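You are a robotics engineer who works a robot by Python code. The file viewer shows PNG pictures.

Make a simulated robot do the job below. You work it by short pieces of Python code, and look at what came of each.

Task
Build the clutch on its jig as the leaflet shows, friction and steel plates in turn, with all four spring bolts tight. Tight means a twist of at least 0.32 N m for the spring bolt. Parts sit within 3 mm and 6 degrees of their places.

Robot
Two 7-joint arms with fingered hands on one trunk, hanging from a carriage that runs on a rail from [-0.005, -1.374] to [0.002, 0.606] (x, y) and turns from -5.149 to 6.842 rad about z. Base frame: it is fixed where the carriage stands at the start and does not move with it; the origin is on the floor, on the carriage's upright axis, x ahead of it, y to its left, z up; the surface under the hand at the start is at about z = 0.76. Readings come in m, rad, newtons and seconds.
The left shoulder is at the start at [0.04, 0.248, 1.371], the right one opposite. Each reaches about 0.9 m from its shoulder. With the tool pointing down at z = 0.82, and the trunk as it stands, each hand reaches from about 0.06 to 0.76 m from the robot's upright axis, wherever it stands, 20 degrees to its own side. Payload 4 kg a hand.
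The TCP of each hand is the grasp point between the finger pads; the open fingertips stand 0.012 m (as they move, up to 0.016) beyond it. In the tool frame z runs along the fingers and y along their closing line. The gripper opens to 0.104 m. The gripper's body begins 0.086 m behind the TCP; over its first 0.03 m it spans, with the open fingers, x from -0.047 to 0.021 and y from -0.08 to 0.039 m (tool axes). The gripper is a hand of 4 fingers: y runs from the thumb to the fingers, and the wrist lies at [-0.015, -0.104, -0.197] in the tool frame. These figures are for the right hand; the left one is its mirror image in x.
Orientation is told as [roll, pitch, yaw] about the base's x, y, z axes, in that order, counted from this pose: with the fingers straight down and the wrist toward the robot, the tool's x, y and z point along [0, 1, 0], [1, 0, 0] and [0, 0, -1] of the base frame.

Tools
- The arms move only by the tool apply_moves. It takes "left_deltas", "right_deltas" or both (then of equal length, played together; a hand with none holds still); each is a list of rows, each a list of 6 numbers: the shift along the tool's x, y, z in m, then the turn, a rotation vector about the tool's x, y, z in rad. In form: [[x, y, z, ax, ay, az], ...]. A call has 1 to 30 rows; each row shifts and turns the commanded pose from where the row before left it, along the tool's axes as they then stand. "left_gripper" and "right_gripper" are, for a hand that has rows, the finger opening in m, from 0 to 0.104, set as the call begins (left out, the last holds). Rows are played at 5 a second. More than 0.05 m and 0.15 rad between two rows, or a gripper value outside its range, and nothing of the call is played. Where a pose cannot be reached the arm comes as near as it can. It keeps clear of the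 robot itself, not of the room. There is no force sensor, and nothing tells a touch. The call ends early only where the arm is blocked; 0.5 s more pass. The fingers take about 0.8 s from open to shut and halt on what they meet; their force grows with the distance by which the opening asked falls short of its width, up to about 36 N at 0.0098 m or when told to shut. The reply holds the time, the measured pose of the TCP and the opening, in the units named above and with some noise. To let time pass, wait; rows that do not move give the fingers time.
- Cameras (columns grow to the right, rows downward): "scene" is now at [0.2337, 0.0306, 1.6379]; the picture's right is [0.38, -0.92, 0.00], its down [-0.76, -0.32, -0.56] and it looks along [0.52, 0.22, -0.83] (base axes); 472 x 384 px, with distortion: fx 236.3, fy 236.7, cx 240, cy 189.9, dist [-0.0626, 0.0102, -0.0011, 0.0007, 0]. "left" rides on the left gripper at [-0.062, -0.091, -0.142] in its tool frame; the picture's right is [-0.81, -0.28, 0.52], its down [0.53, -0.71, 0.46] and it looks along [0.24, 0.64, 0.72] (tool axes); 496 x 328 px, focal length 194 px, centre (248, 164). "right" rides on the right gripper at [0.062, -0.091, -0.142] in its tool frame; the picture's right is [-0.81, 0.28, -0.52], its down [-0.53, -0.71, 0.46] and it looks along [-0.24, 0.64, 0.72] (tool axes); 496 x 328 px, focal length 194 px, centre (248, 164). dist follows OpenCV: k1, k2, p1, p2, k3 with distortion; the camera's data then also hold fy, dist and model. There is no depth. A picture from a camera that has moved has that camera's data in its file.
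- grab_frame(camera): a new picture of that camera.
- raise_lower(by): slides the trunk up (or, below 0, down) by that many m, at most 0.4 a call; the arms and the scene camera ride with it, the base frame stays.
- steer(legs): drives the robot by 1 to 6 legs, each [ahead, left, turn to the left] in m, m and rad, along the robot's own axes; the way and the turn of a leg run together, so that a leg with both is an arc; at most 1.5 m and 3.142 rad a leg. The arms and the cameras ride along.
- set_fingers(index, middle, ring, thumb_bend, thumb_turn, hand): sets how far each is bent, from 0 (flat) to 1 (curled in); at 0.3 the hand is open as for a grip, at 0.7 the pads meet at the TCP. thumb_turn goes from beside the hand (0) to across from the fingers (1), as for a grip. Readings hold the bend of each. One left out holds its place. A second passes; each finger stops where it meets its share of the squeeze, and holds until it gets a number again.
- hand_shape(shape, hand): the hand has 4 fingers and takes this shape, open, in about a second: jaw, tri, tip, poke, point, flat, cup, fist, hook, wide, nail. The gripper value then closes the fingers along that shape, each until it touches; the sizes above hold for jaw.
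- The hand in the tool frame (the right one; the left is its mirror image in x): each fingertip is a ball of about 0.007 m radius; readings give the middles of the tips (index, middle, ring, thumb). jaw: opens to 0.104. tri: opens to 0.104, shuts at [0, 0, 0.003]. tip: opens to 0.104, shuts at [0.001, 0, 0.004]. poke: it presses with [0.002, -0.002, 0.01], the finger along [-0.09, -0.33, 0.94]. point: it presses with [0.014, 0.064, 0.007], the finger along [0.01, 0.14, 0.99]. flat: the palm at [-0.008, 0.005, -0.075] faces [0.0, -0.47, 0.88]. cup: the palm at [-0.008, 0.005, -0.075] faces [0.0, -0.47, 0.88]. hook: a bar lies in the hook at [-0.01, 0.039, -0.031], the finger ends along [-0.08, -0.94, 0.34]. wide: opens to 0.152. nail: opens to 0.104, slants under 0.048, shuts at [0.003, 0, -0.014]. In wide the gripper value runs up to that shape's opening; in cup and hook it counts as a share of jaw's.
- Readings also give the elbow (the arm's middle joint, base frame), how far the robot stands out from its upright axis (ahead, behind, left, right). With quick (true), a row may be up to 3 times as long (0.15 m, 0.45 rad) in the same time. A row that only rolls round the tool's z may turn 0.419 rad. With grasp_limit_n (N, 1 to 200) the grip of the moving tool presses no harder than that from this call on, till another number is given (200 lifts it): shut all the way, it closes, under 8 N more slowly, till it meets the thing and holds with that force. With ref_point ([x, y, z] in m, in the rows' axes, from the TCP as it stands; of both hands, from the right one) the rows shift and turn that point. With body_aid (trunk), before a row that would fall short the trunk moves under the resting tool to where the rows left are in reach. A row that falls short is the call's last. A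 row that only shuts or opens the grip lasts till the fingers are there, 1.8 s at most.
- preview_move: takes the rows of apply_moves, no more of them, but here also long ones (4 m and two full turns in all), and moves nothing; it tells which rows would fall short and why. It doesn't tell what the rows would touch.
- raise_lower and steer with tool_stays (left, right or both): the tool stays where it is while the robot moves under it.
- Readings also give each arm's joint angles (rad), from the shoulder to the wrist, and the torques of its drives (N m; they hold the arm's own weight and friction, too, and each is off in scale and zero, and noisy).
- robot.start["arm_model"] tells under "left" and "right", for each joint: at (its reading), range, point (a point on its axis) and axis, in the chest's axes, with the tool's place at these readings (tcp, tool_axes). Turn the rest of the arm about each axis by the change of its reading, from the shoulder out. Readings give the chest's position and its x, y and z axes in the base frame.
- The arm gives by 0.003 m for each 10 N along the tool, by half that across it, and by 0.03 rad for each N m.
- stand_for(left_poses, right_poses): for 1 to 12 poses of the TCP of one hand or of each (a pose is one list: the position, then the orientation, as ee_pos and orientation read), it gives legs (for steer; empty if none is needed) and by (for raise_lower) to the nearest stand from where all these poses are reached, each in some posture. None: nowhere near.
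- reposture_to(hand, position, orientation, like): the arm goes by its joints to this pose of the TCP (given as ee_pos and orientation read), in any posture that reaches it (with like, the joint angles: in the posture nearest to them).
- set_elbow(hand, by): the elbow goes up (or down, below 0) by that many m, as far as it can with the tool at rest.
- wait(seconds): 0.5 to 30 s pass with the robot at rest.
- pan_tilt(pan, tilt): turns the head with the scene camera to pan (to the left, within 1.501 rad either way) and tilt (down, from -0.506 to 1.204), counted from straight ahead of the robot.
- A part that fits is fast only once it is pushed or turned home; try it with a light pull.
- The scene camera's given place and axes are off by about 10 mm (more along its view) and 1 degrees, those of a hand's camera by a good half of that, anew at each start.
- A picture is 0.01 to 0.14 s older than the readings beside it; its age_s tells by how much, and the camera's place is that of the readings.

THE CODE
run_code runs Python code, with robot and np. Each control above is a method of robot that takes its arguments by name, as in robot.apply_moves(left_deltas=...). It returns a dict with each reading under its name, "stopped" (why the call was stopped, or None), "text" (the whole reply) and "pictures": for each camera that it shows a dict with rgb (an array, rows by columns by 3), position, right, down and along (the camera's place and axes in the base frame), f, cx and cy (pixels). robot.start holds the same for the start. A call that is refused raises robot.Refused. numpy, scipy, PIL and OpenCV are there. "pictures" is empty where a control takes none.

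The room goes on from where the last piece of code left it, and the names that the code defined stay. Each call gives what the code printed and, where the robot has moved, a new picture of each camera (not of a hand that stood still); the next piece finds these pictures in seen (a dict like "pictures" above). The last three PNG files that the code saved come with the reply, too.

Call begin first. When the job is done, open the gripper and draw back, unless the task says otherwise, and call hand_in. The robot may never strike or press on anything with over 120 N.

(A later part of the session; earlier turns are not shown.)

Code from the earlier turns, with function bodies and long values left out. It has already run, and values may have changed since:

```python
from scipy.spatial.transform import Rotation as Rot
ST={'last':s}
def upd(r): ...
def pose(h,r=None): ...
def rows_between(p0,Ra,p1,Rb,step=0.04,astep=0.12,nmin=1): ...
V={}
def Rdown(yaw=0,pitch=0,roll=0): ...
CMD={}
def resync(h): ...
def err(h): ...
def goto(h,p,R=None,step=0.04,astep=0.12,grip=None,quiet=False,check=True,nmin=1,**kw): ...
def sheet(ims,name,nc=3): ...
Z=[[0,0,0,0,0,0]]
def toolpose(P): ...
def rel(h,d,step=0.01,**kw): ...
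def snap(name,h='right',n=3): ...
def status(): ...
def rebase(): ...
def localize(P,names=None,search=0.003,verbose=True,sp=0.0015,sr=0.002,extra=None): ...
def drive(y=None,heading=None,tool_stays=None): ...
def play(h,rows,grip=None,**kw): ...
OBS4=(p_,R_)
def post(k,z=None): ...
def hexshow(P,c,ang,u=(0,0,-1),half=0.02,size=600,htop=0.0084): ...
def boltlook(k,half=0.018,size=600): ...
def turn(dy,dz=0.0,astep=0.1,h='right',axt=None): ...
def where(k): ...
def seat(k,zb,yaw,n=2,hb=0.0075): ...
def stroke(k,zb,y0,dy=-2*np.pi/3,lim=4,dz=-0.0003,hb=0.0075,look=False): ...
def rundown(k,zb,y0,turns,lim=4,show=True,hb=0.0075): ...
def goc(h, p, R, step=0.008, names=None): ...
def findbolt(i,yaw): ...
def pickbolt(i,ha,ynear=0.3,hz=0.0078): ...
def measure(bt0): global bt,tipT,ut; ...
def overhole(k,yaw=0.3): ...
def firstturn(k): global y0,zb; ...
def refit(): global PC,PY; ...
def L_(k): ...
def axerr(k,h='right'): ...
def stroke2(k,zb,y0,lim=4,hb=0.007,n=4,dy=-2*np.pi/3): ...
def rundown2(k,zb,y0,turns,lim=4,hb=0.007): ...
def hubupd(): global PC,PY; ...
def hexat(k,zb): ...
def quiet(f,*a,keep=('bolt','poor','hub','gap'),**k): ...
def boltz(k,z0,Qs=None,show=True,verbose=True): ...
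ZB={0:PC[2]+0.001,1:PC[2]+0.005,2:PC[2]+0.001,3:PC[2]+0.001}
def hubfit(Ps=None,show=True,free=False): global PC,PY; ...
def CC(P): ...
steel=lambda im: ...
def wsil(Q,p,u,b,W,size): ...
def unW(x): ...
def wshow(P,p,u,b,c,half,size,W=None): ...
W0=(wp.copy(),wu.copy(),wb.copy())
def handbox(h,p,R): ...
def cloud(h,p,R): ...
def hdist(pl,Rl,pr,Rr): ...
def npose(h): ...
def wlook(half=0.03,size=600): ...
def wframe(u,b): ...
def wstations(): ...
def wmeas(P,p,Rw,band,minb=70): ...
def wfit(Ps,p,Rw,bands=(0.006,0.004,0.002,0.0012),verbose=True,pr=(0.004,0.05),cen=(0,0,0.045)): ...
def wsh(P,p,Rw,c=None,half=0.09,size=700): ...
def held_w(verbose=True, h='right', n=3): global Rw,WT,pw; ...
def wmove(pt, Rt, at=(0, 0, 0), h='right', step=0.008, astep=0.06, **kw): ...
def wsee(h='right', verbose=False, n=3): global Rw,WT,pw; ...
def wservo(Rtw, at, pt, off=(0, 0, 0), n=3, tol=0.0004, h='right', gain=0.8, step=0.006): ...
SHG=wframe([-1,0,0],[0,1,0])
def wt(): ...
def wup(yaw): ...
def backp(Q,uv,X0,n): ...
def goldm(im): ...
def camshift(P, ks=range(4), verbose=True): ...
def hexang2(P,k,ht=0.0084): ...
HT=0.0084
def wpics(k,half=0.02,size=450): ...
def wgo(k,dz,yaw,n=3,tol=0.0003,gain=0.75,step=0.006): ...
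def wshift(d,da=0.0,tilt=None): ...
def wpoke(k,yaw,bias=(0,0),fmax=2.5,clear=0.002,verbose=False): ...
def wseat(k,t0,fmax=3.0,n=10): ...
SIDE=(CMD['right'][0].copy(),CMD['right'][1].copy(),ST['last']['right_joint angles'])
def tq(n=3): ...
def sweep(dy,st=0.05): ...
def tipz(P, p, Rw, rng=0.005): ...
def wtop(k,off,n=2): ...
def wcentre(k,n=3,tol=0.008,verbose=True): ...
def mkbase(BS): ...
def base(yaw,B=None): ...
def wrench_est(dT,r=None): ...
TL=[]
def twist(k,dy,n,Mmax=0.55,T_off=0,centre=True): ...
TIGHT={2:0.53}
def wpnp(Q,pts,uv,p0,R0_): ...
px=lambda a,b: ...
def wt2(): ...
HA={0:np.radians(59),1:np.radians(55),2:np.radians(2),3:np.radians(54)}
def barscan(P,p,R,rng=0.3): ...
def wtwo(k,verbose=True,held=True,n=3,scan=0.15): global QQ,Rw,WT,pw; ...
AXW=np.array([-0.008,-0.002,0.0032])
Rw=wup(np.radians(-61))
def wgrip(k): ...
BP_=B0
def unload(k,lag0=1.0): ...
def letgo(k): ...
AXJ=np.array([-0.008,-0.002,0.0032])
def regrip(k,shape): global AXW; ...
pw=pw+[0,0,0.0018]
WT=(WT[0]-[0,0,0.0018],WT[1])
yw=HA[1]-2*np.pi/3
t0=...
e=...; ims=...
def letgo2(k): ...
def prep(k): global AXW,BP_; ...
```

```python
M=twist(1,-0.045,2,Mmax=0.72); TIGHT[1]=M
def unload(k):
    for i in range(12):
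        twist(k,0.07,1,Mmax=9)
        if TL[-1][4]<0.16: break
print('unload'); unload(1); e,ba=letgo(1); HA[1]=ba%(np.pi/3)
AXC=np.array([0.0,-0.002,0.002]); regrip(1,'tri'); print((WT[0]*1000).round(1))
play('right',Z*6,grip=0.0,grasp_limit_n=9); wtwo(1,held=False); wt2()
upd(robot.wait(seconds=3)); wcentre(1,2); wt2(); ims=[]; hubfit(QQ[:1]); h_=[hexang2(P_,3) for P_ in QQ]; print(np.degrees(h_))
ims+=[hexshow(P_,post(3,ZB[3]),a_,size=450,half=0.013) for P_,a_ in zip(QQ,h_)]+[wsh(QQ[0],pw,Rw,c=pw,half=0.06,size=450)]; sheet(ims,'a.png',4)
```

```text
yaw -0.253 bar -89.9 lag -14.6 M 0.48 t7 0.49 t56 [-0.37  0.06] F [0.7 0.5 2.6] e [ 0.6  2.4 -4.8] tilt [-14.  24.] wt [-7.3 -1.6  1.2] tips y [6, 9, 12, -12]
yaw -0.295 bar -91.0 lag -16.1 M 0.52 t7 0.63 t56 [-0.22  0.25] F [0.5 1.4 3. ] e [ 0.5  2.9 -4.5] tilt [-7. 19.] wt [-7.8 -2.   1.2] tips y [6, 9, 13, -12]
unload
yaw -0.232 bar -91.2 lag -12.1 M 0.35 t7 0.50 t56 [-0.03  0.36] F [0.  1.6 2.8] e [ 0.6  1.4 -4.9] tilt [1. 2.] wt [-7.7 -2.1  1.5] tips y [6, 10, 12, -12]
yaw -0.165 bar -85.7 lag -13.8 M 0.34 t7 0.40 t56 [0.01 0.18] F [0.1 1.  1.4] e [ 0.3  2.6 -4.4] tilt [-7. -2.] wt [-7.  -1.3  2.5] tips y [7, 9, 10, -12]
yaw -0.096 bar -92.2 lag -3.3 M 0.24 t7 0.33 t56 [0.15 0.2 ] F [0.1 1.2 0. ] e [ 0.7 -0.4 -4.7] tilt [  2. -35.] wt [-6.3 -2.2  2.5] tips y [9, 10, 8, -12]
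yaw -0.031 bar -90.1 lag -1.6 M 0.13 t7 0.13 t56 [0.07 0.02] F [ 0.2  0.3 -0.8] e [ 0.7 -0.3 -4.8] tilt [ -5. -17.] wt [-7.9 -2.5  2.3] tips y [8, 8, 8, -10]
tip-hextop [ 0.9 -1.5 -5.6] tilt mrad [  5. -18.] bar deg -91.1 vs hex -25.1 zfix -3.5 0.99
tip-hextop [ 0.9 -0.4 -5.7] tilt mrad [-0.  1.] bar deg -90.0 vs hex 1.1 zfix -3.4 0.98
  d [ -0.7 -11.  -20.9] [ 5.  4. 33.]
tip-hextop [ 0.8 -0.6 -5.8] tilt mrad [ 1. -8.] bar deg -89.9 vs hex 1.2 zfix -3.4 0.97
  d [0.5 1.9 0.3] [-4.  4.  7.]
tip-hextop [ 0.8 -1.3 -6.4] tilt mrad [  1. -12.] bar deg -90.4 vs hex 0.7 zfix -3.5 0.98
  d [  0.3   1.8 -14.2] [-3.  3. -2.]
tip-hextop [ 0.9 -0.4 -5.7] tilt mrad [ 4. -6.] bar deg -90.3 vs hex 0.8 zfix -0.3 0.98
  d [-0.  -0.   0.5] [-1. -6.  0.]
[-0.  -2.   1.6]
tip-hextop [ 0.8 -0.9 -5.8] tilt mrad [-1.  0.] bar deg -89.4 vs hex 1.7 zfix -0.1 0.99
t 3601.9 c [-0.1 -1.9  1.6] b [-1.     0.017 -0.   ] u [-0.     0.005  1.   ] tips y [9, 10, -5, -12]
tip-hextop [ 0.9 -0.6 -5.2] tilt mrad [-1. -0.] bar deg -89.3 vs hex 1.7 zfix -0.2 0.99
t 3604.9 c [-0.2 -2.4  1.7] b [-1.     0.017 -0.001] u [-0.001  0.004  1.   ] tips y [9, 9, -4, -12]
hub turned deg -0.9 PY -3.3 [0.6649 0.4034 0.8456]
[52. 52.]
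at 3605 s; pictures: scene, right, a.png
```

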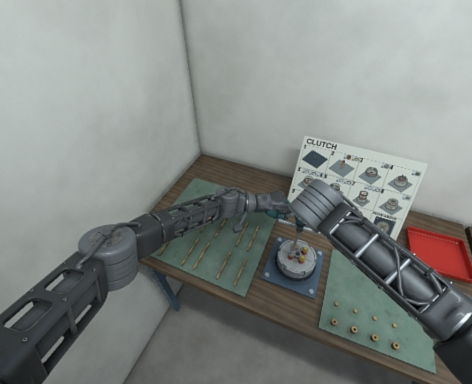

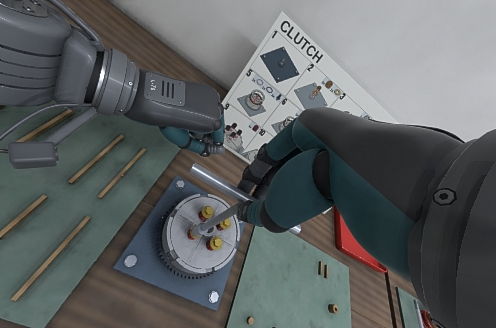

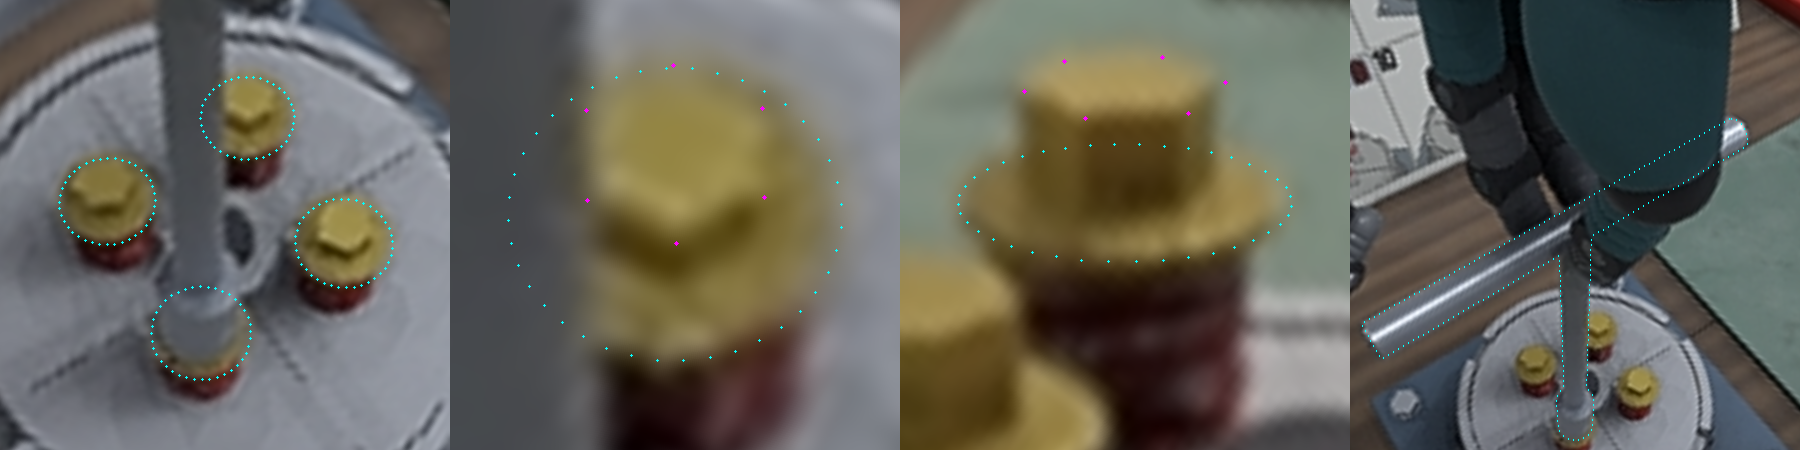

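```python
for i in range(5):
    rel('right',[0,0,0.0025],step=0.00125,quiet=True); e,ba=wtwo(1); wt2()
    if e[2]>0.0025: break
k=3; HA[3]=np.radians(52.5); yw=HA[3]-2*np.pi/3; ims=[]
assert e[2]>0.001
wmove(post(3,ZB[3]+HT+0.0045),wup(yw),at=(0,0,0.14),step=0.006,astep=0.05); wtwo(3); wt2()
for tr in range(3):
    e,t0=wpoke(3,yw); ims+=wpics(3); wt2()
    if e[2]<-0.0015: break
if e[2]<-0.0015: e=wseat(3,t0,n=7,fmax=2.5); ims+=wpics(3); wt2()
sheet(ims,'a.png',4)
```

```text
tip-hextop [ 0.5 -0.7 -3.7] tilt mrad [-0.  2.] bar deg -89.1 vs hex 2.0 zfix -0.2 1.0
t 3605.5 c [-0.3 -2.4  1.8] b [-1.     0.021  0.002] u [0.002 0.006 1.   ] tips y [9, 9, -4, -12]
tip-hextop [0.5 4.  0.6] tilt mrad [-5. 35.] bar deg -88.5 vs hex 2.6 zfix -0.3 0.98
t 3606.4 c [-0.8 -2.4  1.6] b [-0.999  0.031  0.036] u [0.036 0.001 0.999] tips y [8, 9, -4, -12]
tip-hextop [0.4 3.2 0.9] tilt mrad [-1. 30.] bar deg -88.5 vs hex 2.6 zfix -0.3 0.99
t 3607.0 c [-1.  -1.7  2.2] b [-0.999  0.033  0.03 ] u [0.03  0.004 1.   ] tips y [8, 9, -4, -12]
tip-hextop [0.1 3.1 4.9] tilt mrad [ 2. 19.] bar deg -89.1 vs hex 2.0 zfix 0.2 0.86
t 3607.9 c [ 0.7 -2.8  1.5] b [-1.     0.022  0.019] u [0.019 0.008 1.   ] tips y [8, 9, -4, -12]
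tip-hextop [ 4.8 -2.5  5.3] tilt mrad [ 35. -16.] bar deg -66.6 vs hex 0.9 zfix -2.7 0.51
t 3609.9 c [-0.1 -2.7  0.9] b [-0.999  0.032 -0.01 ] u [-0.009  0.032  0.999] tips y [8, 9, -4, -12]
[ 4.7 -2.5  2.5]-1 [ 3.5 -2.3  2. ]-1 [0.2 2.  4.6]2 [-1.7  0.4  2.7]0 [-1.5 -0.1  2.7]0 [-0.  -0.4  2. ]1 [ 1.2 -1.3  2.2]0 | down [ 0.9 -0.2  2.1]0 [0.3 0.3 0.9]0 [0.1 0.3 0.2]1 [ 0.5 -0.  -0.2]0 [ 0.6 -0.2 -2.4]1 F [-0.5 -0.1  0.7]
t 3616.5 c [-0.2 -2.5  0.9] b [-0.999  0.04  -0.01 ] u [-0.009  0.033  0.999] tips y [8, 9, -4, -11]
  F [-0.9 -0.4  1.5] tip-hextop [ 0.6 -0.3 -2.7] tilt mrad [-2.  4.] bar deg -66.8 vs hex 0.7 zfix -0.4 0.89
  F [ 0.6  0.4 -0.3] tip-hextop [ 0.4 -0.2 -4.7] tilt mrad [-0.  1.] bar deg -66.6 vs hex 0.9 zfix -0.2 0.9
  F [-0.5 -0.2  1.1] tip-hextop [ 0.5 -0.  -4.7] tilt mrad [2. 3.] bar deg -66.6 vs hex 0.9 zfix -0.3 0.93
  F [-0.8 -0.5  1.5] tip-hextop [ 0.3 -0.  -5. ] tilt mrad [-2.  3.] bar deg -65.6 vs hex 1.9 zfix -0.3 0.91
  F [ 0.1 -0.   2.2] tip-hextop [ 0.4 -0.2 -5.8] tilt mrad [-3.  4.] bar deg -65.2 vs hex 2.3 zfix -2.9 0.73
  F [-0.9 -0.4  3.9] tip-hextop [ 0.4 -0.4 -5.9] tilt mrad [-2.  2.] bar deg -66.0 vs hex 1.5 zfix -2.8 0.77
t 3619.1 c [-0.3 -2.1  0.8] b [-0.999  0.05  -0.011] u [-0.009  0.032  0.999] tips y [8, 10, -4, -11]
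at 3619 s; pictures: scene, right, a.png
```

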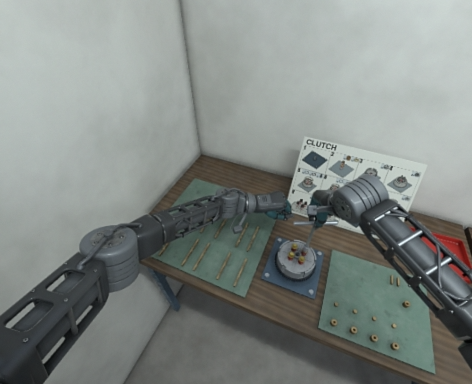

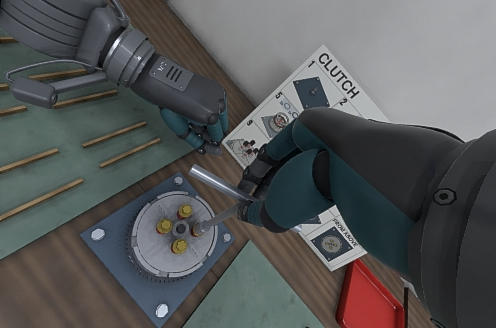

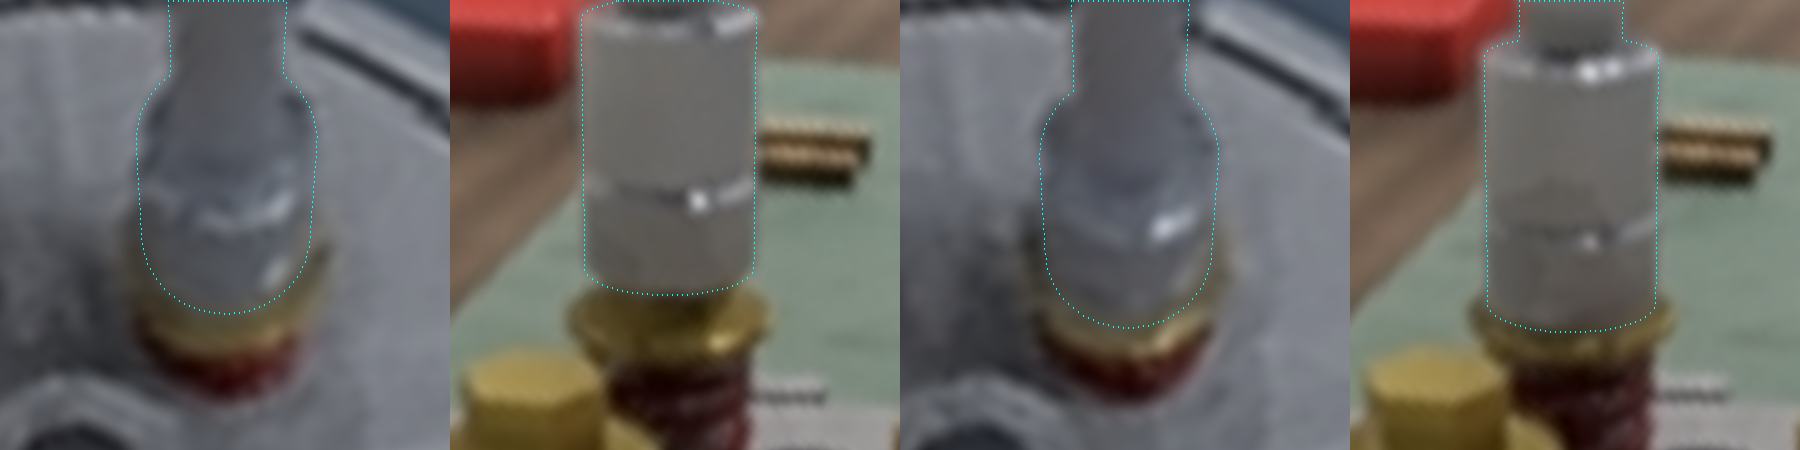

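```python
quiet(prep,3,keep=('[-','array'))
assert abs(WT[0][2]-0.003)<0.0015 and abs(WT[0][0]+0.008)<0.002, WT[0]
wgrip(3); print((tq(3).mean(0)-base(ST['last']['right_orientation'][2])).round(2))
M=twist(3,-0.05,18,Mmax=0.58)
sheet([wsh(QQ[0],pw,Rw,c=pw,half=0.06,size=600),wsh(QQ[1],pw,Rw,c=post(3,0.87),half=0.04,size=600)],'a.png',2)
```

```text
(array([ 1.19714573, -0.07521203, -0.29879503]), array([-1.5
  d [  0.8  -1.  -21.1] [-0.  4.  4.]
  d [ 0.3 -0.2 -0.6] [-1.  4.  2.]
  d [-0.2  0.6  0.1] [-1.  4. -4.]
[-8.7 -2.   3.8]
tip-hextop [ 0.5 -0.3 -5.2] tilt mrad [27. -3.] bar deg -68.1 vs hex -0.6 zfix -2.8 0.78
t 3651.8 c [-7.1 -5.2  2. ] b [-0.995 -0.097  0.003] u [ 0.003 -0.     1.   ] tips y [5, 5, 3, -13]
[ 3.92 -0.05  2.03  1.05 -0.25  0.4   0.08]
yaw 0.386 bar -72.5 lag 4.5 M 0.07 t7 0.10 t56 [-0.22  0.37] F [-0.5 -0.4  6.3] e [ 0.9 -1.3 -5.8] tilt [ 6. -3.] wt [-6.6 -5.2  2. ] tips y [5, 5, 5, -13]
yaw 0.337 bar -73.4 lag 2.6 M 0.13 t7 0.14 t56 [-0.31  0.4 ] F [-0.1 -0.3  5.8] e [ 0.6 -0.1 -5.5] tilt [ 2. 14.] wt [-7.6 -5.4  1.9] tips y [5, 6, 5, -13]
yaw 0.287 bar -74.9 lag 1.4 M 0.16 t7 0.23 t56 [-0.26  0.47] F [-0.   0.2  5.5] e [ 0.6 -0.6 -5.8] tilt [-2.  5.] wt [-7.9 -5.3  2. ] tips y [5, 6, 5, -14]
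yaw 0.237 bar -76.5 lag 0.1 M 0.20 t7 0.21 t56 [-0.37  0.37] F [ 0.2 -0.1  5.1] e [ 0.7 -1.  -5.9] tilt [-3.  2.] wt [-7.1 -5.4  2. ] tips y [4, 6, 5, -14]
yaw 0.189 bar -77.3 lag -1.9 M 0.25 t7 0.28 t56 [-0.32  0.38] F [0.2 0.2 4.9] e [ 0.7 -0.3 -5.8] tilt [-4. 12.] wt [-8.6 -5.3  2. ] tips y [4, 6, 6, -13]
yaw 0.140 bar -78.6 lag -3.4 M 0.23 t7 0.31 t56 [-0.28  0.45] F [0.3 0.6 4.7] e [ 0.6 -0.  -5.9] tilt [-4. 11.] wt [-8.8 -5.   2.2] tips y [5, 6, 6, -13]
yaw 0.091 bar -80.3 lag -4.5 M 0.24 t7 0.35 t56 [-0.32  0.49] F [0.4 0.7 4.8] e [ 0.7 -0.8 -5.9] tilt [-4. -1.] wt [-8.4 -4.8  2. ] tips y [5, 6, 7, -12]
yaw 0.036 bar -82.8 lag -5.1 M 0.31 t7 0.36 t56 [-0.39  0.34] F [0.4 0.4 4.6] e [ 0.7 -0.5 -5.9] tilt [-5.  1.] wt [-8.8 -4.2  2.1] tips y [3, 7, 7, -12]
yaw -0.008 bar -83.7 lag -6.6 M 0.36 t7 0.39 t56 [-0.47  0.28] F [0.5 0.3 4.7] e [ 0.8 -1.2 -5.8] tilt [-4.  1.] wt [-9.8 -4.2  1.7] tips y [4, 6, 9, -13]
yaw -0.058 bar -85.2 lag -8.2 M 0.38 t7 0.39 t56 [-0.66  0.28] F [0.4 0.  6.8] e [ 0.8 -1.5 -6. ] tilt [-2.  2.] wt [-10.2  -4.    2.2] tips y [3, 6, 8, -13]
yaw -0.109 bar -85.9 lag -10.3 M 0.44 t7 0.43 t56 [-0.57  0.2 ] F [0.7 0.1 5.1] e [ 0.9 -1.7 -6. ] tilt [-5.  4.] wt [-9.8 -3.6  2.2] tips y [3, 6, 9, -14]
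yaw -0.158 bar -87.4 lag -11.7 M 0.44 t7 0.46 t56 [-0.83  0.29] F [0.9 0.1 6.8] e [ 0.7 -1.6 -6.1] tilt [-8.  4.] wt [-9.6 -3.4  2.2] tips y [3, 7, 8, -14]
yaw -0.205 bar -88.6 lag -13.2 M 0.48 t7 0.52 t56 [-0.91  0.36] F [1.3 0.1 7. ] e [ 0.9 -1.9 -5.5] tilt [-8. -1.] wt [-9.3 -3.5  1.6] tips y [2, 7, 9, -14]
yaw -0.252 bar -89.8 lag -14.6 M 0.54 t7 0.57 t56 [-0.89  0.25] F [1.  0.2 7.3] e [ 0.6 -1.1 -5.6] tilt [-9.  6.] wt [-9.  -3.3  1.6] tips y [3, 7, 11, -14]
yaw -0.299 bar -91.2 lag -16.0 M 0.48 t7 0.52 t56 [-0.6   0.19] F [0.9 0.4 4.7] e [ 0.6 -0.8 -5.7] tilt [-11.   7.] wt [-9.  -2.7  1.7] tips y [3, 7, 10, -14]
yaw -0.348 bar -93.1 lag -16.8 M 0.55 t7 0.53 t56 [-0.64 -0.01] F [0.6 0.1 5. ] e [-0.5  2.5 -4.7] tilt [-13.  27.] wt [-9.1 -3.6  0.6] tips y [2, 7, 10, -14]
yaw -0.398 bar -96.3 lag -16.6 M 0.50 t7 0.65 t56 [-0.42  0.31] F [-0.1  1.5  7.3] e [-0.3  2.5 -3.3] tilt [-5. 14.] wt [-8.8 -3.3 -0.7] tips y [3, 8, 12, -14]
stop
at 3677 s; pictures: scene, right, a.png
```

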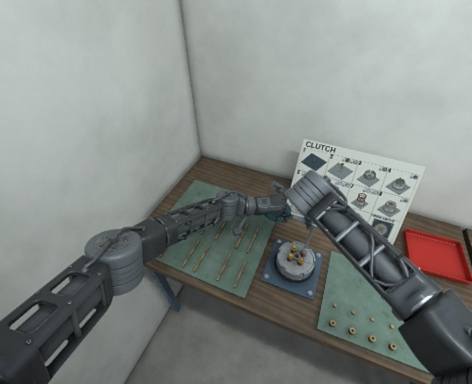

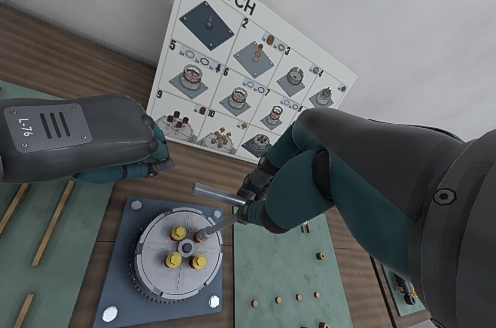

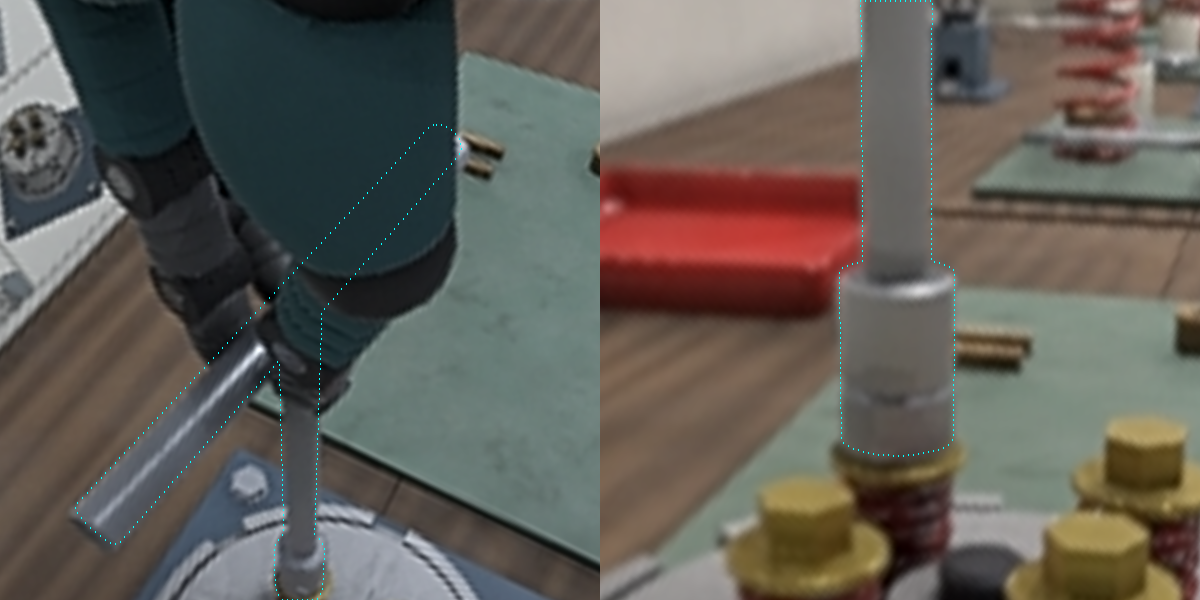

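```python
TIGHT[3]=0.53; rel('right',[0,0,-0.001],quiet=True); unload(3); e,ba=letgo(3); HA[3]=ba%(np.pi/3)
rel('right',[0,0,0.04],step=0.01,quiet=True); resync('right'); e,ba=wtwo(3,held=False,scan=0.3); print(pw,Rw.round(3),ST['last']['right_joint angles'],SIDE)
sheet([wsh(QQ[0],pw,Rw,half=0.09,size=600),wsh(QQ[1],pw,Rw,c=post(3,0.87),half=0.04,size=600)],'a.png',2)
```

```text
yaw -0.334 bar -97.2 lag -12.0 M 0.37 t7 0.53 t56 [-0.05  0.35] F [-0.4  1.7  5.1] e [ 0.5 -0.2 -4.2] tilt [  6. -10.] wt [-8.8 -3.4  0.2] tips y [3, 6, 11, -13]
yaw -0.269 bar -97.4 lag -8.0 M 0.26 t7 0.38 t56 [-0.27  0.35] F [-0.2  1.1  5.7] e [ 0.6 -1.  -5.3] tilt [  1. -12.] wt [-8.5 -3.4  1.1] tips y [5, 7, 10, -13]
yaw -0.202 bar -97.6 lag -4.1 M 0.19 t7 0.29 t56 [-0.48  0.38] F [0.3 0.7 5.8] e [ 0.9 -1.2 -5.6] tilt [ -1. -18.] wt [-7.7 -3.4  0.9] tips y [5, 6, 9, -12]
yaw -0.133 bar -97.3 lag -0.3 M 0.14 t7 0.22 t56 [-0.51  0.4 ] F [0.1 0.5 6.7] e [ 0.7 -0.6 -4.9] tilt [  1. -12.] wt [-7.4 -3.5  0.6] tips y [6, 7, 7, -11]
yaw -0.069 bar -96.8 lag 3.0 M 0.07 t7 0.12 t56 [-0.36  0.27] F [-0.1  0.2  5. ] e [ 0.9 -1.  -5.1] tilt [  3. -19.] wt [-6.5 -4.   0.7] tips y [6, 7, 6, -11]
tip-hextop [ 0.7 -0.8 -6.2] tilt mrad [3. 3.] bar deg -90.2 vs hex -22.7 zfix -2.7 0.75
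tip-hextop [ 0.9 -0.9 -5.6] tilt mrad [4. 0.] bar deg -89.8 vs hex 0.4 zfix -3.0 0.84
[0.68114516 0.38455831 0.98942964] [[ 0.004 -1.     0.004]
 [-1.    -0.004  0.   ]
 [-0.    -0.004 -1.   ]] [1.531, 0.103, -1.471, 1.112, 0.948, -1.288, 1.037] (array([0.64916695, 0.38354051, 0.94536097]), array([[-0.07181396,  0.90963592,  0.40915187],
       [ 0.07064211, -0.40454229,  0.91178683],
       [ 0.99491329,  0.09438238, -0.03520682]]), [0.621, 0.429, -0.848, 1.66, -0.159, -0.272, 2.347])
at 3696 s; pictures: scene, right, a.png
```

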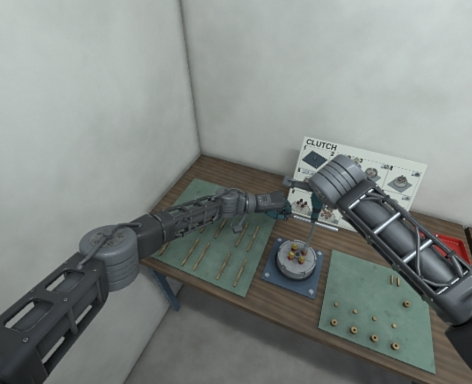

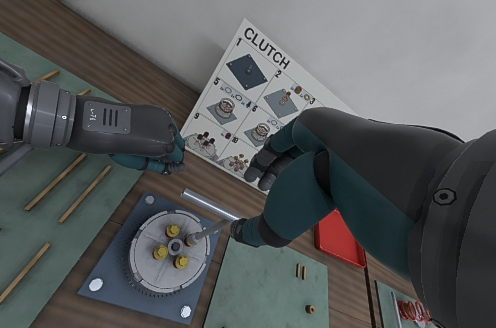

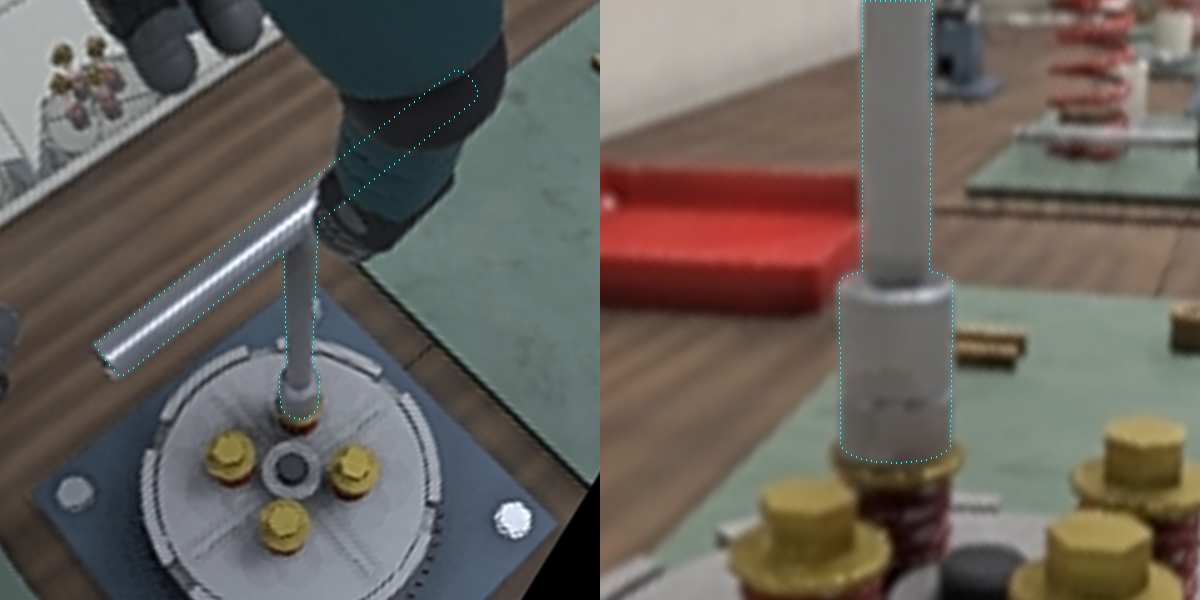

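```python
goto('left',OBS4[0]+[-0.03,0.09,0.14],OBS4[1],step=0.02,quiet=True)
goto('right',[0.60,0.22,1.06],Rdown(0.0),step=0.03,quiet=True)
upd(robot.raise_lower(by=-0.09,tool_stays='both')); upd(robot.wait(seconds=0.5)); rebase(); status()
upd(robot.hand_shape(shape='tri',hand='right')); play('right',Z*2,grip=0.035,grasp_limit_n=200)
Rs=Rw@SHG.T; ps=pw+Rw[:,2]*0.042-Rs@[0,-0.001,0.0025]; print(ps,Rs.round(2))
Rm=Rot.from_rotvec([0,0,0.9]).as_matrix()@Rs
goto('right',[0.58,0.25,1.0],Rm,step=0.03,quiet=False)
print(hdist(*pose('left'),ps,Rs)); print(robot.preview_move(right_deltas=rows_between(*CMD['right'],ps-0.08*Rs[:,2],Rs,0.03,0.1)+[[0,0,0.04,0,0,0]]*2)['text'][:300])
```

```text
robot [0.0043, 0.4077, -0.099] chest [0.0012, 0.4136, 1.1232] out [0.752, 0.094, 0.552, 0.504] elbows [0.3116, 0.8696, 1.1408] [0.2684, -0.0426, 1.1559] stopped None
[0.67882072 0.38355592 0.94741961] [[-0.  0.  1.]
 [-0. -1.  0.]
 [ 1. -0.  0.]]
t=3710.3 right [0.5792, 0.2506, 1.0012] [1.579, 0.003, -0.668] gap 0.0332 err mm [-0.8  0.6  1.2] mrad [ 5. -0. -1.]
0.11660891088055364
every row is in reach
right fingertips at the last pose, as now bent (base frame): [[0.683, 0.359, 0.958], [0.683, 0.36, 0.94], [0.624, 0.391, 0.924], [0.681, 0.409, 0.95]]
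at 3710 s; pictures: scene, right, left
```

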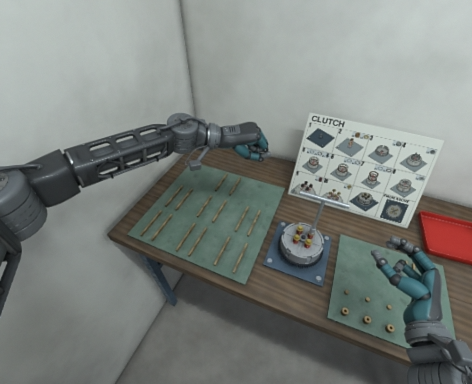

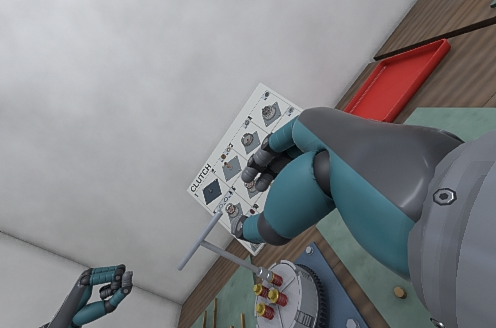

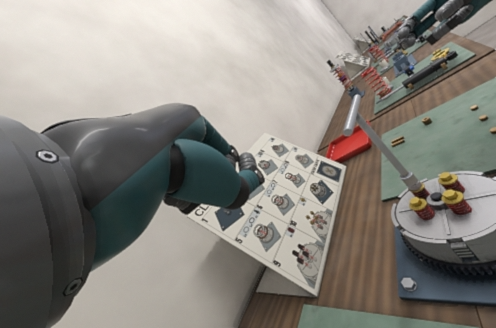

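```python
goto('right',ps-0.08*Rs[:,2],Rs,step=0.02,astep=0.08,quiet=False); status()
def wside(off,n=2):
    global pw,Rw,WT,QQ
    for i in range(n+1):
        Qs={h:localize(snap('k'+h,h,3),verbose=False) for h in ('right','left')}; q,Rq=toolpose(V['kright'])
        pw,Rw=wfit([Qs['right']],pw,Rw,verbose=False,pr=(0.003,0.01)); WT=(Rq.T@(pw-q),Rq.T@Rw); QQ=[Qs['right'],Qs['left']]
        Rd=wup(np.arctan2(Rw[1,0],Rw[0,0]))@SHG.T; d=pw+Rw[:,2]*0.042-Rd@[0,-0.001,0.0025+off]-q; a=Rot.from_matrix(Rd@Rq.T).as_rotvec(); print('  d',(d*1000).round(1),(a*1000).round(),pw.round(4),V['kright']['nlm'],end=' '); wt()
        if i==n or (np.abs(d).max()<0.0006 and np.abs(a).max()<0.02): break
        g=1 if np.linalg.norm(d)>0.003 else 0.75
        goto('right',CMD['right'][0]+d*g,Rot.from_rotvec(a*g*(np.abs(a).max()>0.015)).as_matrix()@CMD['right'][1],step=0.008,quiet=True,check=False)
wside(0.025,1); wside(0.0,3)
sheet([wsh(QQ[0],pw,Rw,half=0.09,size=700),wsh(QQ[1],pw,Rw,half=0.09,size=700)],'a.png',2)
```

```text
t=3713.4 right [0.5985, 0.3849, 0.9483] [1.579, 0.008, -1.564] gap 0.0332 err mm [-0.3  1.6  1.2] mrad [ 8. -4.  3.]
robot [0.0043, 0.4077, -0.1] chest [0.0017, 0.4124, 1.1232] out [0.752, 0.094, 0.552, 0.311] elbows [0.3116, 0.8696, 1.1408] [0.1999, 0.208, 0.8567] stopped None
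  d [54.   2.8 -2.3] [-5.  9. -1.] [0.6782 0.3866 0.987 ] 3 t 3713.4 grip pt [-3.  -3.3 81.5] u [-1.     0.008 -0.011] b [ 0.008  1.    -0.001] tips [[0.0088, 0.0245, 0.0041], [-0.0091, 0.024, 0.0036], [-0.0006, -0.0255, 0.003]]
  d [ 0.8  0.4 -0.2] [-3.  2.  2.] [0.6789 0.3899 0.9868] 5 t 3715.2 grip pt [-0.3 -1.4 28.3] u [-1.     0.007 -0.013] b [0.007 1.    0.002] tips [[0.0088, 0.0245, 0.0041], [-0.0091, 0.024, 0.0036], [-0.0006, -0.0255, 0.003]]
  d [25.8  0.7 -0.2] [-4.  3.  5.] [0.679  0.3888 0.9866] 5 t 3715.2 grip pt [-0.3 -1.4 28.3] u [-1.     0.007 -0.015] b [0.007 1.    0.005] tips [[0.0088, 0.0245, 0.0041], [-0.0091, 0.024, 0.0036], [-0.0006, -0.0255, 0.003]]
  d [0.3 0.2 0.4] [-10.   8.   5.] [0.6792 0.388  0.9903] 5 t 3717.0 grip pt [ 0.4 -1.2  2.8] u [-1.     0.005 -0.016] b [0.004 1.    0.005] tips [[0.0088, 0.0245, 0.0041], [-0.0091, 0.024, 0.0036], [-0.0006, -0.0255, 0.003]]
at 3717 s; pictures: scene, right, a.png
```

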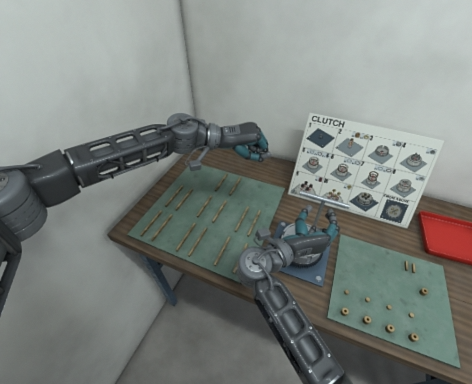

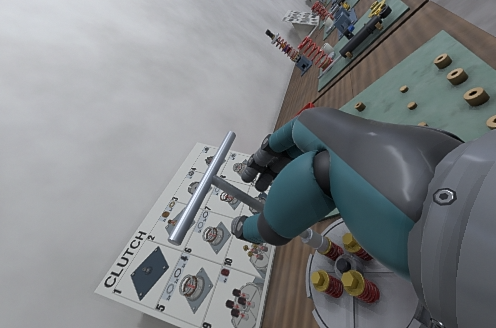

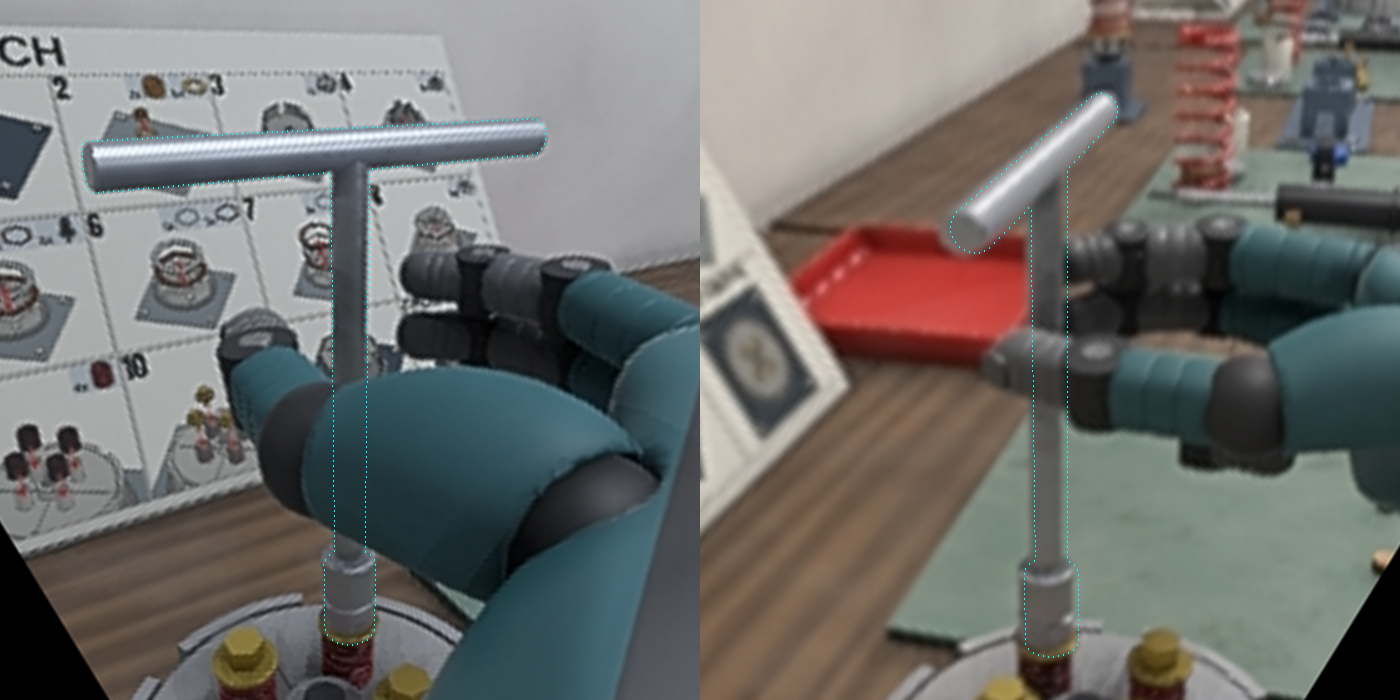

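```python
rel('right',0.0007*CMD['right'][1][:,2],quiet=True)
play('right',Z*6,grip=0.0,grasp_limit_n=9); wsee(); wt()
for i in range(2): upd(robot.wait(seconds=3)); held_w(False); wt()
for i in range(4): rel('right',[0,0,0.003],step=0.0015,quiet=True); held_w(False); wt()
upd(robot.wait(seconds=3)); Q=held_w(); wt(); QL=localize(snap('kleft','left',3),verbose=False)
sheet([wsh(Q,pw,Rw,half=0.09,size=700),wsh(QL,pw,Rw,half=0.09,size=700)],'a.png',2)
```

```text
t 3719.8 grip pt [ 0.6 -6.7 -3.2] u [-0.999  0.029 -0.013] b [0.029 0.998 0.053] tips [[0.0078, 0.0064, 0.0055], [-0.01, 0.0076, 0.0042], [0.0001, -0.0126, 0.0023]]
t 3722.8 grip pt [-0.2 -4.9  1.5] u [-0.999  0.042 -0.017] b [ 0.042  0.999 -0.016] tips [[0.0078, 0.0064, 0.0055], [-0.01, 0.0076, 0.0042], [0.0001, -0.0126, 0.0023]]
t 3725.8 grip pt [-0.1 -4.8  1.6] u [-0.999  0.044 -0.016] b [ 0.044  0.999 -0.019] tips [[0.0089, 0.0066, 0.0039], [-0.01, 0.0076, 0.0042], [-0.0005, -0.0119, 0.0018]]
t 3726.6 grip pt [-0.4 -4.3  3. ] u [-0.999  0.045  0.005] b [ 0.044  0.997 -0.061] tips [[0.0089, 0.0066, 0.0039], [-0.01, 0.0076, 0.0042], [0.0, -0.011, 0.0031]]
t 3727.4 grip pt [-0.5 -4.4  2.8] u [-0.999  0.045 -0.002] b [ 0.045  0.997 -0.06 ] tips [[0.0089, 0.0066, 0.0039], [-0.01, 0.0076, 0.0042], [0.0, -0.011, 0.0031]]
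t 3728.2 grip pt [-0.9 -4.   4. ] u [-0.997  0.072  0.004] b [ 0.072  0.996 -0.056] tips [[0.0089, 0.0066, 0.0039], [-0.01, 0.0076, 0.0042], [0.0004, -0.012, 0.0025]]
t 3729.0 grip pt [ 0.7 -9.  -3.1] u [-0.991  0.115  0.062] b [ 0.099  0.972 -0.214] tips [[0.0089, 0.0066, 0.0039], [-0.01, 0.0076, 0.0042], [0.0004, -0.012, 0.0025]]
wrench p [0.6704 0.3987 0.9994] u [ 0.068 -0.105 -0.992] b [-0.205 -0.975  0.089] tip [0.6799 0.3839 0.8605] n [32] med mm 0.07
t 3732.0 grip pt [ 1.  -9.4 -5.1] u [-0.992  0.111  0.063] b [ 0.095  0.973 -0.212] tips [[0.0081, 0.0066, 0.0049], [-0.01, 0.0076, 0.0042], [-0.0003, -0.0131, 0.0035]]
at 3732 s; pictures: scene, right, a.png
```

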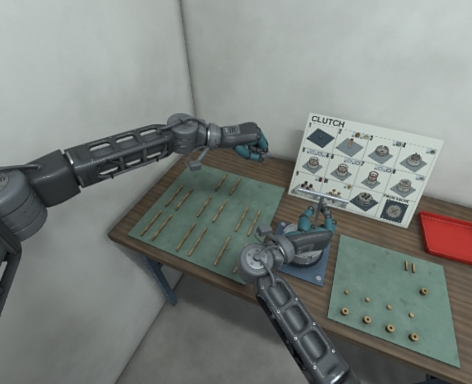

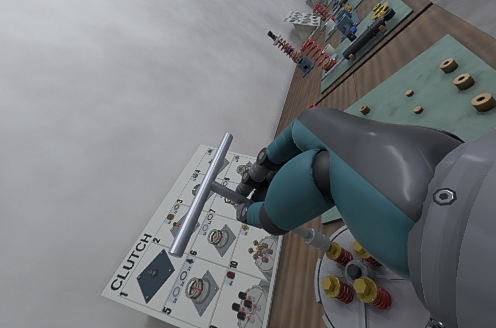

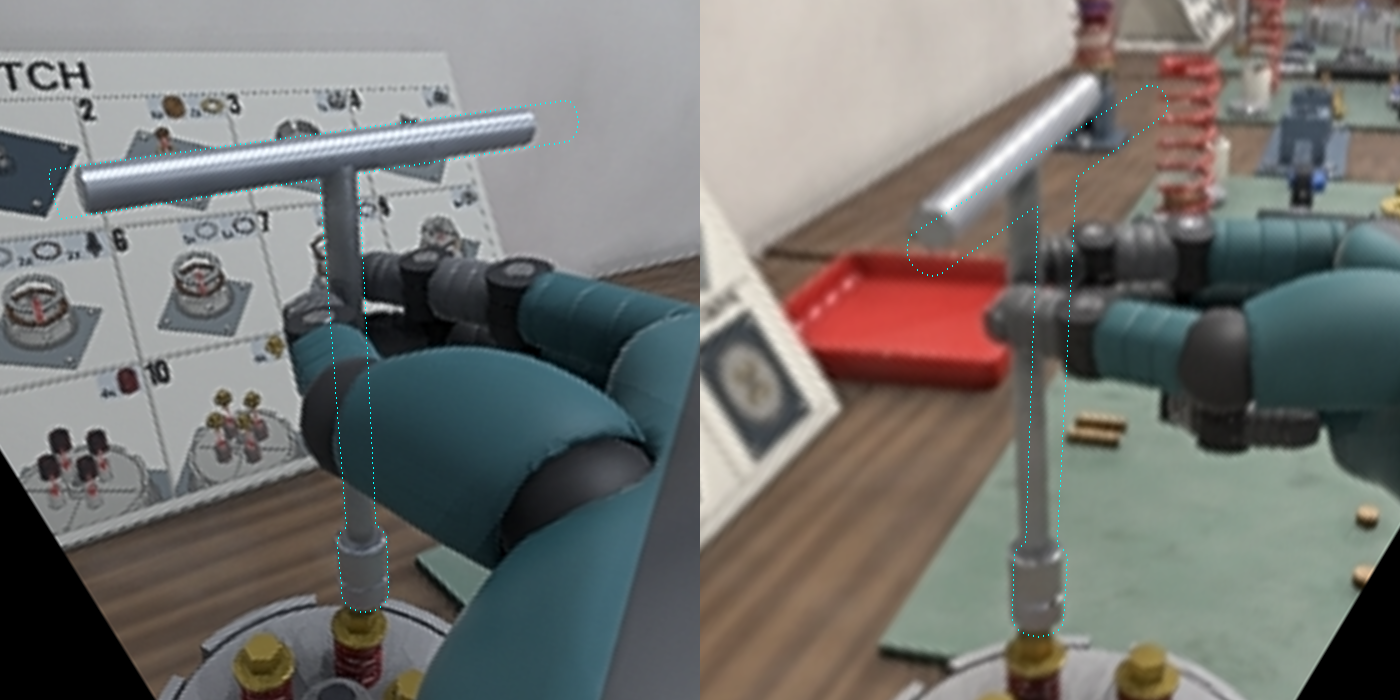

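```python
q,Rq=toolpose(V['kright']); Rt_=wframe([-0.997,0.072,0.004],[0.072,0.996,-0.056]); WT=(np.array([-0.0005,-0.004,0.003])-Rt_[:,2]*0.042,Rt_)
pw,Rw=wfit([Q,QL],q+Rq@WT[0],Rq@WT[1],bands=(0.003,0.002,0.001)); WT=(Rq.T@(pw-q),Rq.T@Rw); wt(); WT_ok=WT
rel('right',[0,0,0.02],step=0.005,quiet=True)
goto('right',[0.64,0.24,0.975],Rot.from_rotvec([0,0,0.9]).as_matrix()@CMD['right'][1],step=0.012,astep=0.07,quiet=True)
goto('right',[0.62,0.17,0.90],None,step=0.012,quiet=True); Q=held_w(); wt(); status()
sheet([wsh(Q,pw,Rw,half=0.09,size=700)],'a.png',1)
```

```text
wrench p [0.6813 0.3924 0.9979] u [-0.004 -0.065 -0.998] b [-0.06  -0.996  0.065] tip [0.6807 0.3833 0.8582] n [34, 35] med mm 0.17
t 3732.0 grip pt [-0.8 -4.7  2.7] u [-0.998  0.07  -0.009] b [ 0.07   0.995 -0.068] tips [[0.0081, 0.0066, 0.0049], [-0.01, 0.0076, 0.0042], [-0.0003, -0.0131, 0.0035]]
wrench p [0.6118 0.1751 0.9411] u [ 0.082 -0.03  -0.996] b [ 0.77  -0.632  0.082] tip [0.6232 0.1709 0.8016] n [36] med mm 0.09
t 3738.6 grip pt [-1.2 -5.2  2.4] u [-0.996  0.084  0.017] b [ 0.083  0.996 -0.029] tips [[0.01, 0.0061, 0.005], [-0.01, 0.0076, 0.0042], [0.0006, -0.0117, 0.0029]]
robot [0.0043, 0.4077, -0.099] chest [0.0014, 0.4148, 1.1231] out [0.753, 0.094, 0.552, 0.525] elbows [0.3144, 0.8645, 1.1406] [0.0811, -0.0406, 0.8764] stopped None
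at 3739 s; pictures: scene, right, a.png
```

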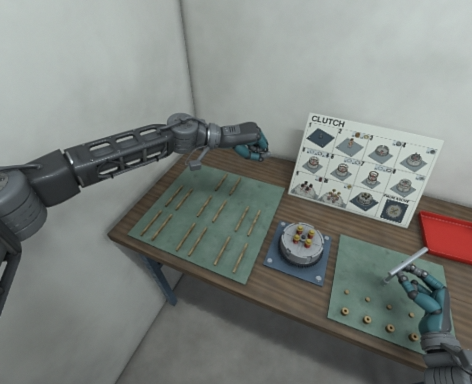

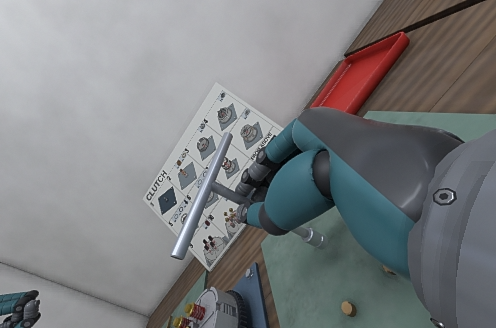

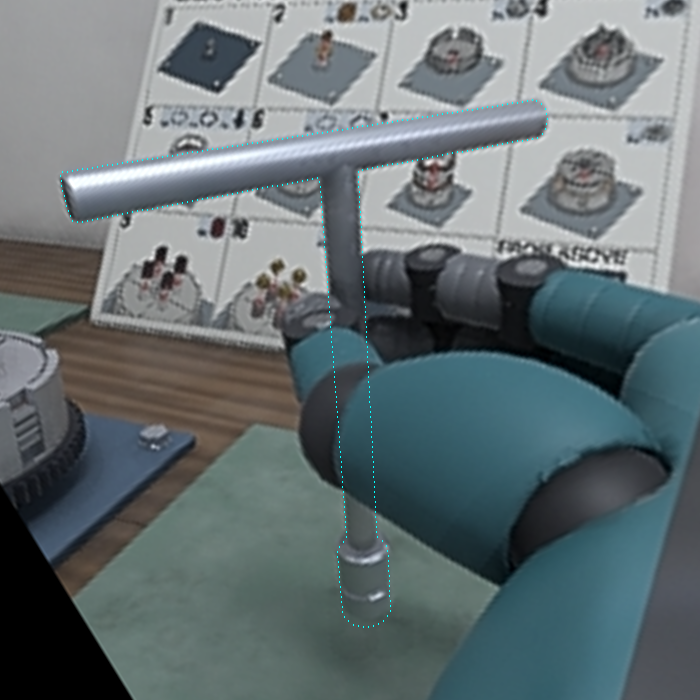

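```python
drive(y=0.24); drive(heading=0.2); drive(y=0.05); Q=held_w(); wt()
R1=Rw.copy(); R2=wframe([0,-1,0],[1,0,0]); dv=Rot.from_matrix(R2@R1.T).as_rotvec()
for f in (0.33,0.66,1.0):
    Rt=Rot.from_rotvec(dv*f).as_matrix()@R1; z=0.805-Rt[2,2]*0.098
    wmove([0.65,-0.01-0.04*f,z],Rt,at=(0,0,0.042),step=0.012,astep=0.07); Q=held_w(); wt()
RW0=wframe(W0[1],W0[2]); G0=W0[0]+W0[1]*0.042
wmove([0.655,-0.08,0.797],wframe([np.cos(-0.75),np.sin(-0.75),0],[np.cos(0.82),np.sin(0.82),0]),at=(0,0,0.042),step=0.01); Q=held_w()
wmove(G0+[0,0,0.025],RW0,at=(0,0,0.042),step=0.01); Q=held_w(); wt()
sheet([wsh(Q,pw,Rw,half=0.09,size=700)],'a.png',1)
```

```text
t=3740.7 left: [0.7457, 0.3936, 1.0226] [0.203, -0.682, -1.163] gap 0.0002 | right: [0.6176, 0.0026, 0.9004] [1.581, 0.004, -0.666] gap 0.0037 stopped: None
robot [0.0, 0.2457, -0.103] chest [-0.0004, 0.2447, 1.1228] out [0.752, 0.094, 0.552, 0.525] elbows [0.3122, 0.6964, 1.1396] [0.0798, -0.2095, 0.8755] stopped None
t=3742.7 left: [0.6687, 0.6027, 1.023] [0.201, -0.681, -0.866] gap 0.0002 | right: [0.6611, 0.192, 0.9012] [1.58, 0.004, -0.367] gap 0.0037 stopped: None
robot [-0.0039, 0.2453, 0.202] chest [0.0008, 0.2448, 1.1232] out [0.752, 0.094, 0.552, 0.525] elbows [0.1668, 0.7718, 1.139] [0.2131, -0.1627, 0.8745] stopped None
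t=3745.2 left: [0.6676, 0.4125, 1.0214] [0.201, -0.681, -0.866] gap 0.0002 | right: [0.6615, 0.0015, 0.9009] [1.58, 0.003, -0.369] gap 0.0037 stopped: None
robot [0.0004, 0.056, 0.201] chest [-0.0011, 0.0539, 1.1239] out [0.752, 0.094, 0.552, 0.525] elbows [0.1661, 0.5804, 1.1384] [0.2087, -0.3536, 0.8763] stopped None
wrench p [0.6545 0.0043 0.9419] u [ 0.069  0.007 -0.998] b [ 0.91 -0.41  0.06] tip [0.6642 0.0053 0.8023] n [37] med mm 0.1
t 3745.7 grip pt [-0.7 -4.7  3.5] u [-0.998  0.066  0.021] b [ 0.064  0.996 -0.056] tips [[0.01, 0.0061, 0.005], [-0.0088, 0.0074, 0.0033], [-0.0005, -0.0133, 0.0033]]
wrench p [ 0.6537 -0.0003  0.9257] u [-0.038 -0.479 -0.877] b [ 0.962 -0.255  0.098] tip [ 0.6484 -0.0673  0.8029] n [40] med mm 0.19
t 3748.5 grip pt [-0.8 -3.6  4.6] u [-0.998  0.056  0.03 ] b [ 0.055  0.998 -0.027] tips [[0.01, 0.0061, 0.005], [-0.0088, 0.0074, 0.0033], [-0.0005, -0.0133, 0.0033]]
wrench p [ 0.6522 -0.0015  0.8785] u [-0.064 -0.843 -0.534] b [ 0.99  -0.122  0.073] tip [ 0.6432 -0.1195  0.8038] n [40] med mm 0.07
t 3750.5 grip pt [-0.6 -3.5  4.3] u [-0.997  0.053  0.049] b [ 0.052  0.999 -0.005] tips [[0.01, 0.0061, 0.005], [-0.0088, 0.0074, 0.0033], [-0.0005, -0.0133, 0.0033]]
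wrench p [ 0.649  -0.0077  0.8046] u [ 0.008 -1.     0.023] b [1.    0.009 0.021] tip [ 0.6502 -0.1477  0.8078] n [38] med mm 0.08
t 3752.8 grip pt [-0.9 -3.4  6.1] u [-0.998  0.055  0.035] b [ 0.054  0.998 -0.03 ] tips [[0.01, 0.0061, 0.005], [-0.0078, 0.0072, 0.0041], [0.0006, -0.0131, 0.0025]]
wrench p [ 0.6269 -0.0502  0.7929] u [ 0.729 -0.685 -0.006] b [ 0.681  0.725 -0.098] tip [ 0.7289 -0.1461  0.7921] n [38] med mm 0.1
wrench p [ 0.62   -0.122   0.7936] u [ 0.991  0.132 -0.004] b [-0.132  0.991  0.007] tip [ 0.7588 -0.1036  0.793 ] n [40] med mm 0.08
t 3759.7 grip pt [-0.8 -3.2  5.9] u [-0.996  0.065  0.059] b [0.069 0.996 0.064] tips [[0.0088, 0.0068, 0.0044], [-0.0087, 0.0078, 0.0038], [-0.0001, -0.0124, 0.0025]]
at 3760 s; pictures: scene, right, left, a.png
```

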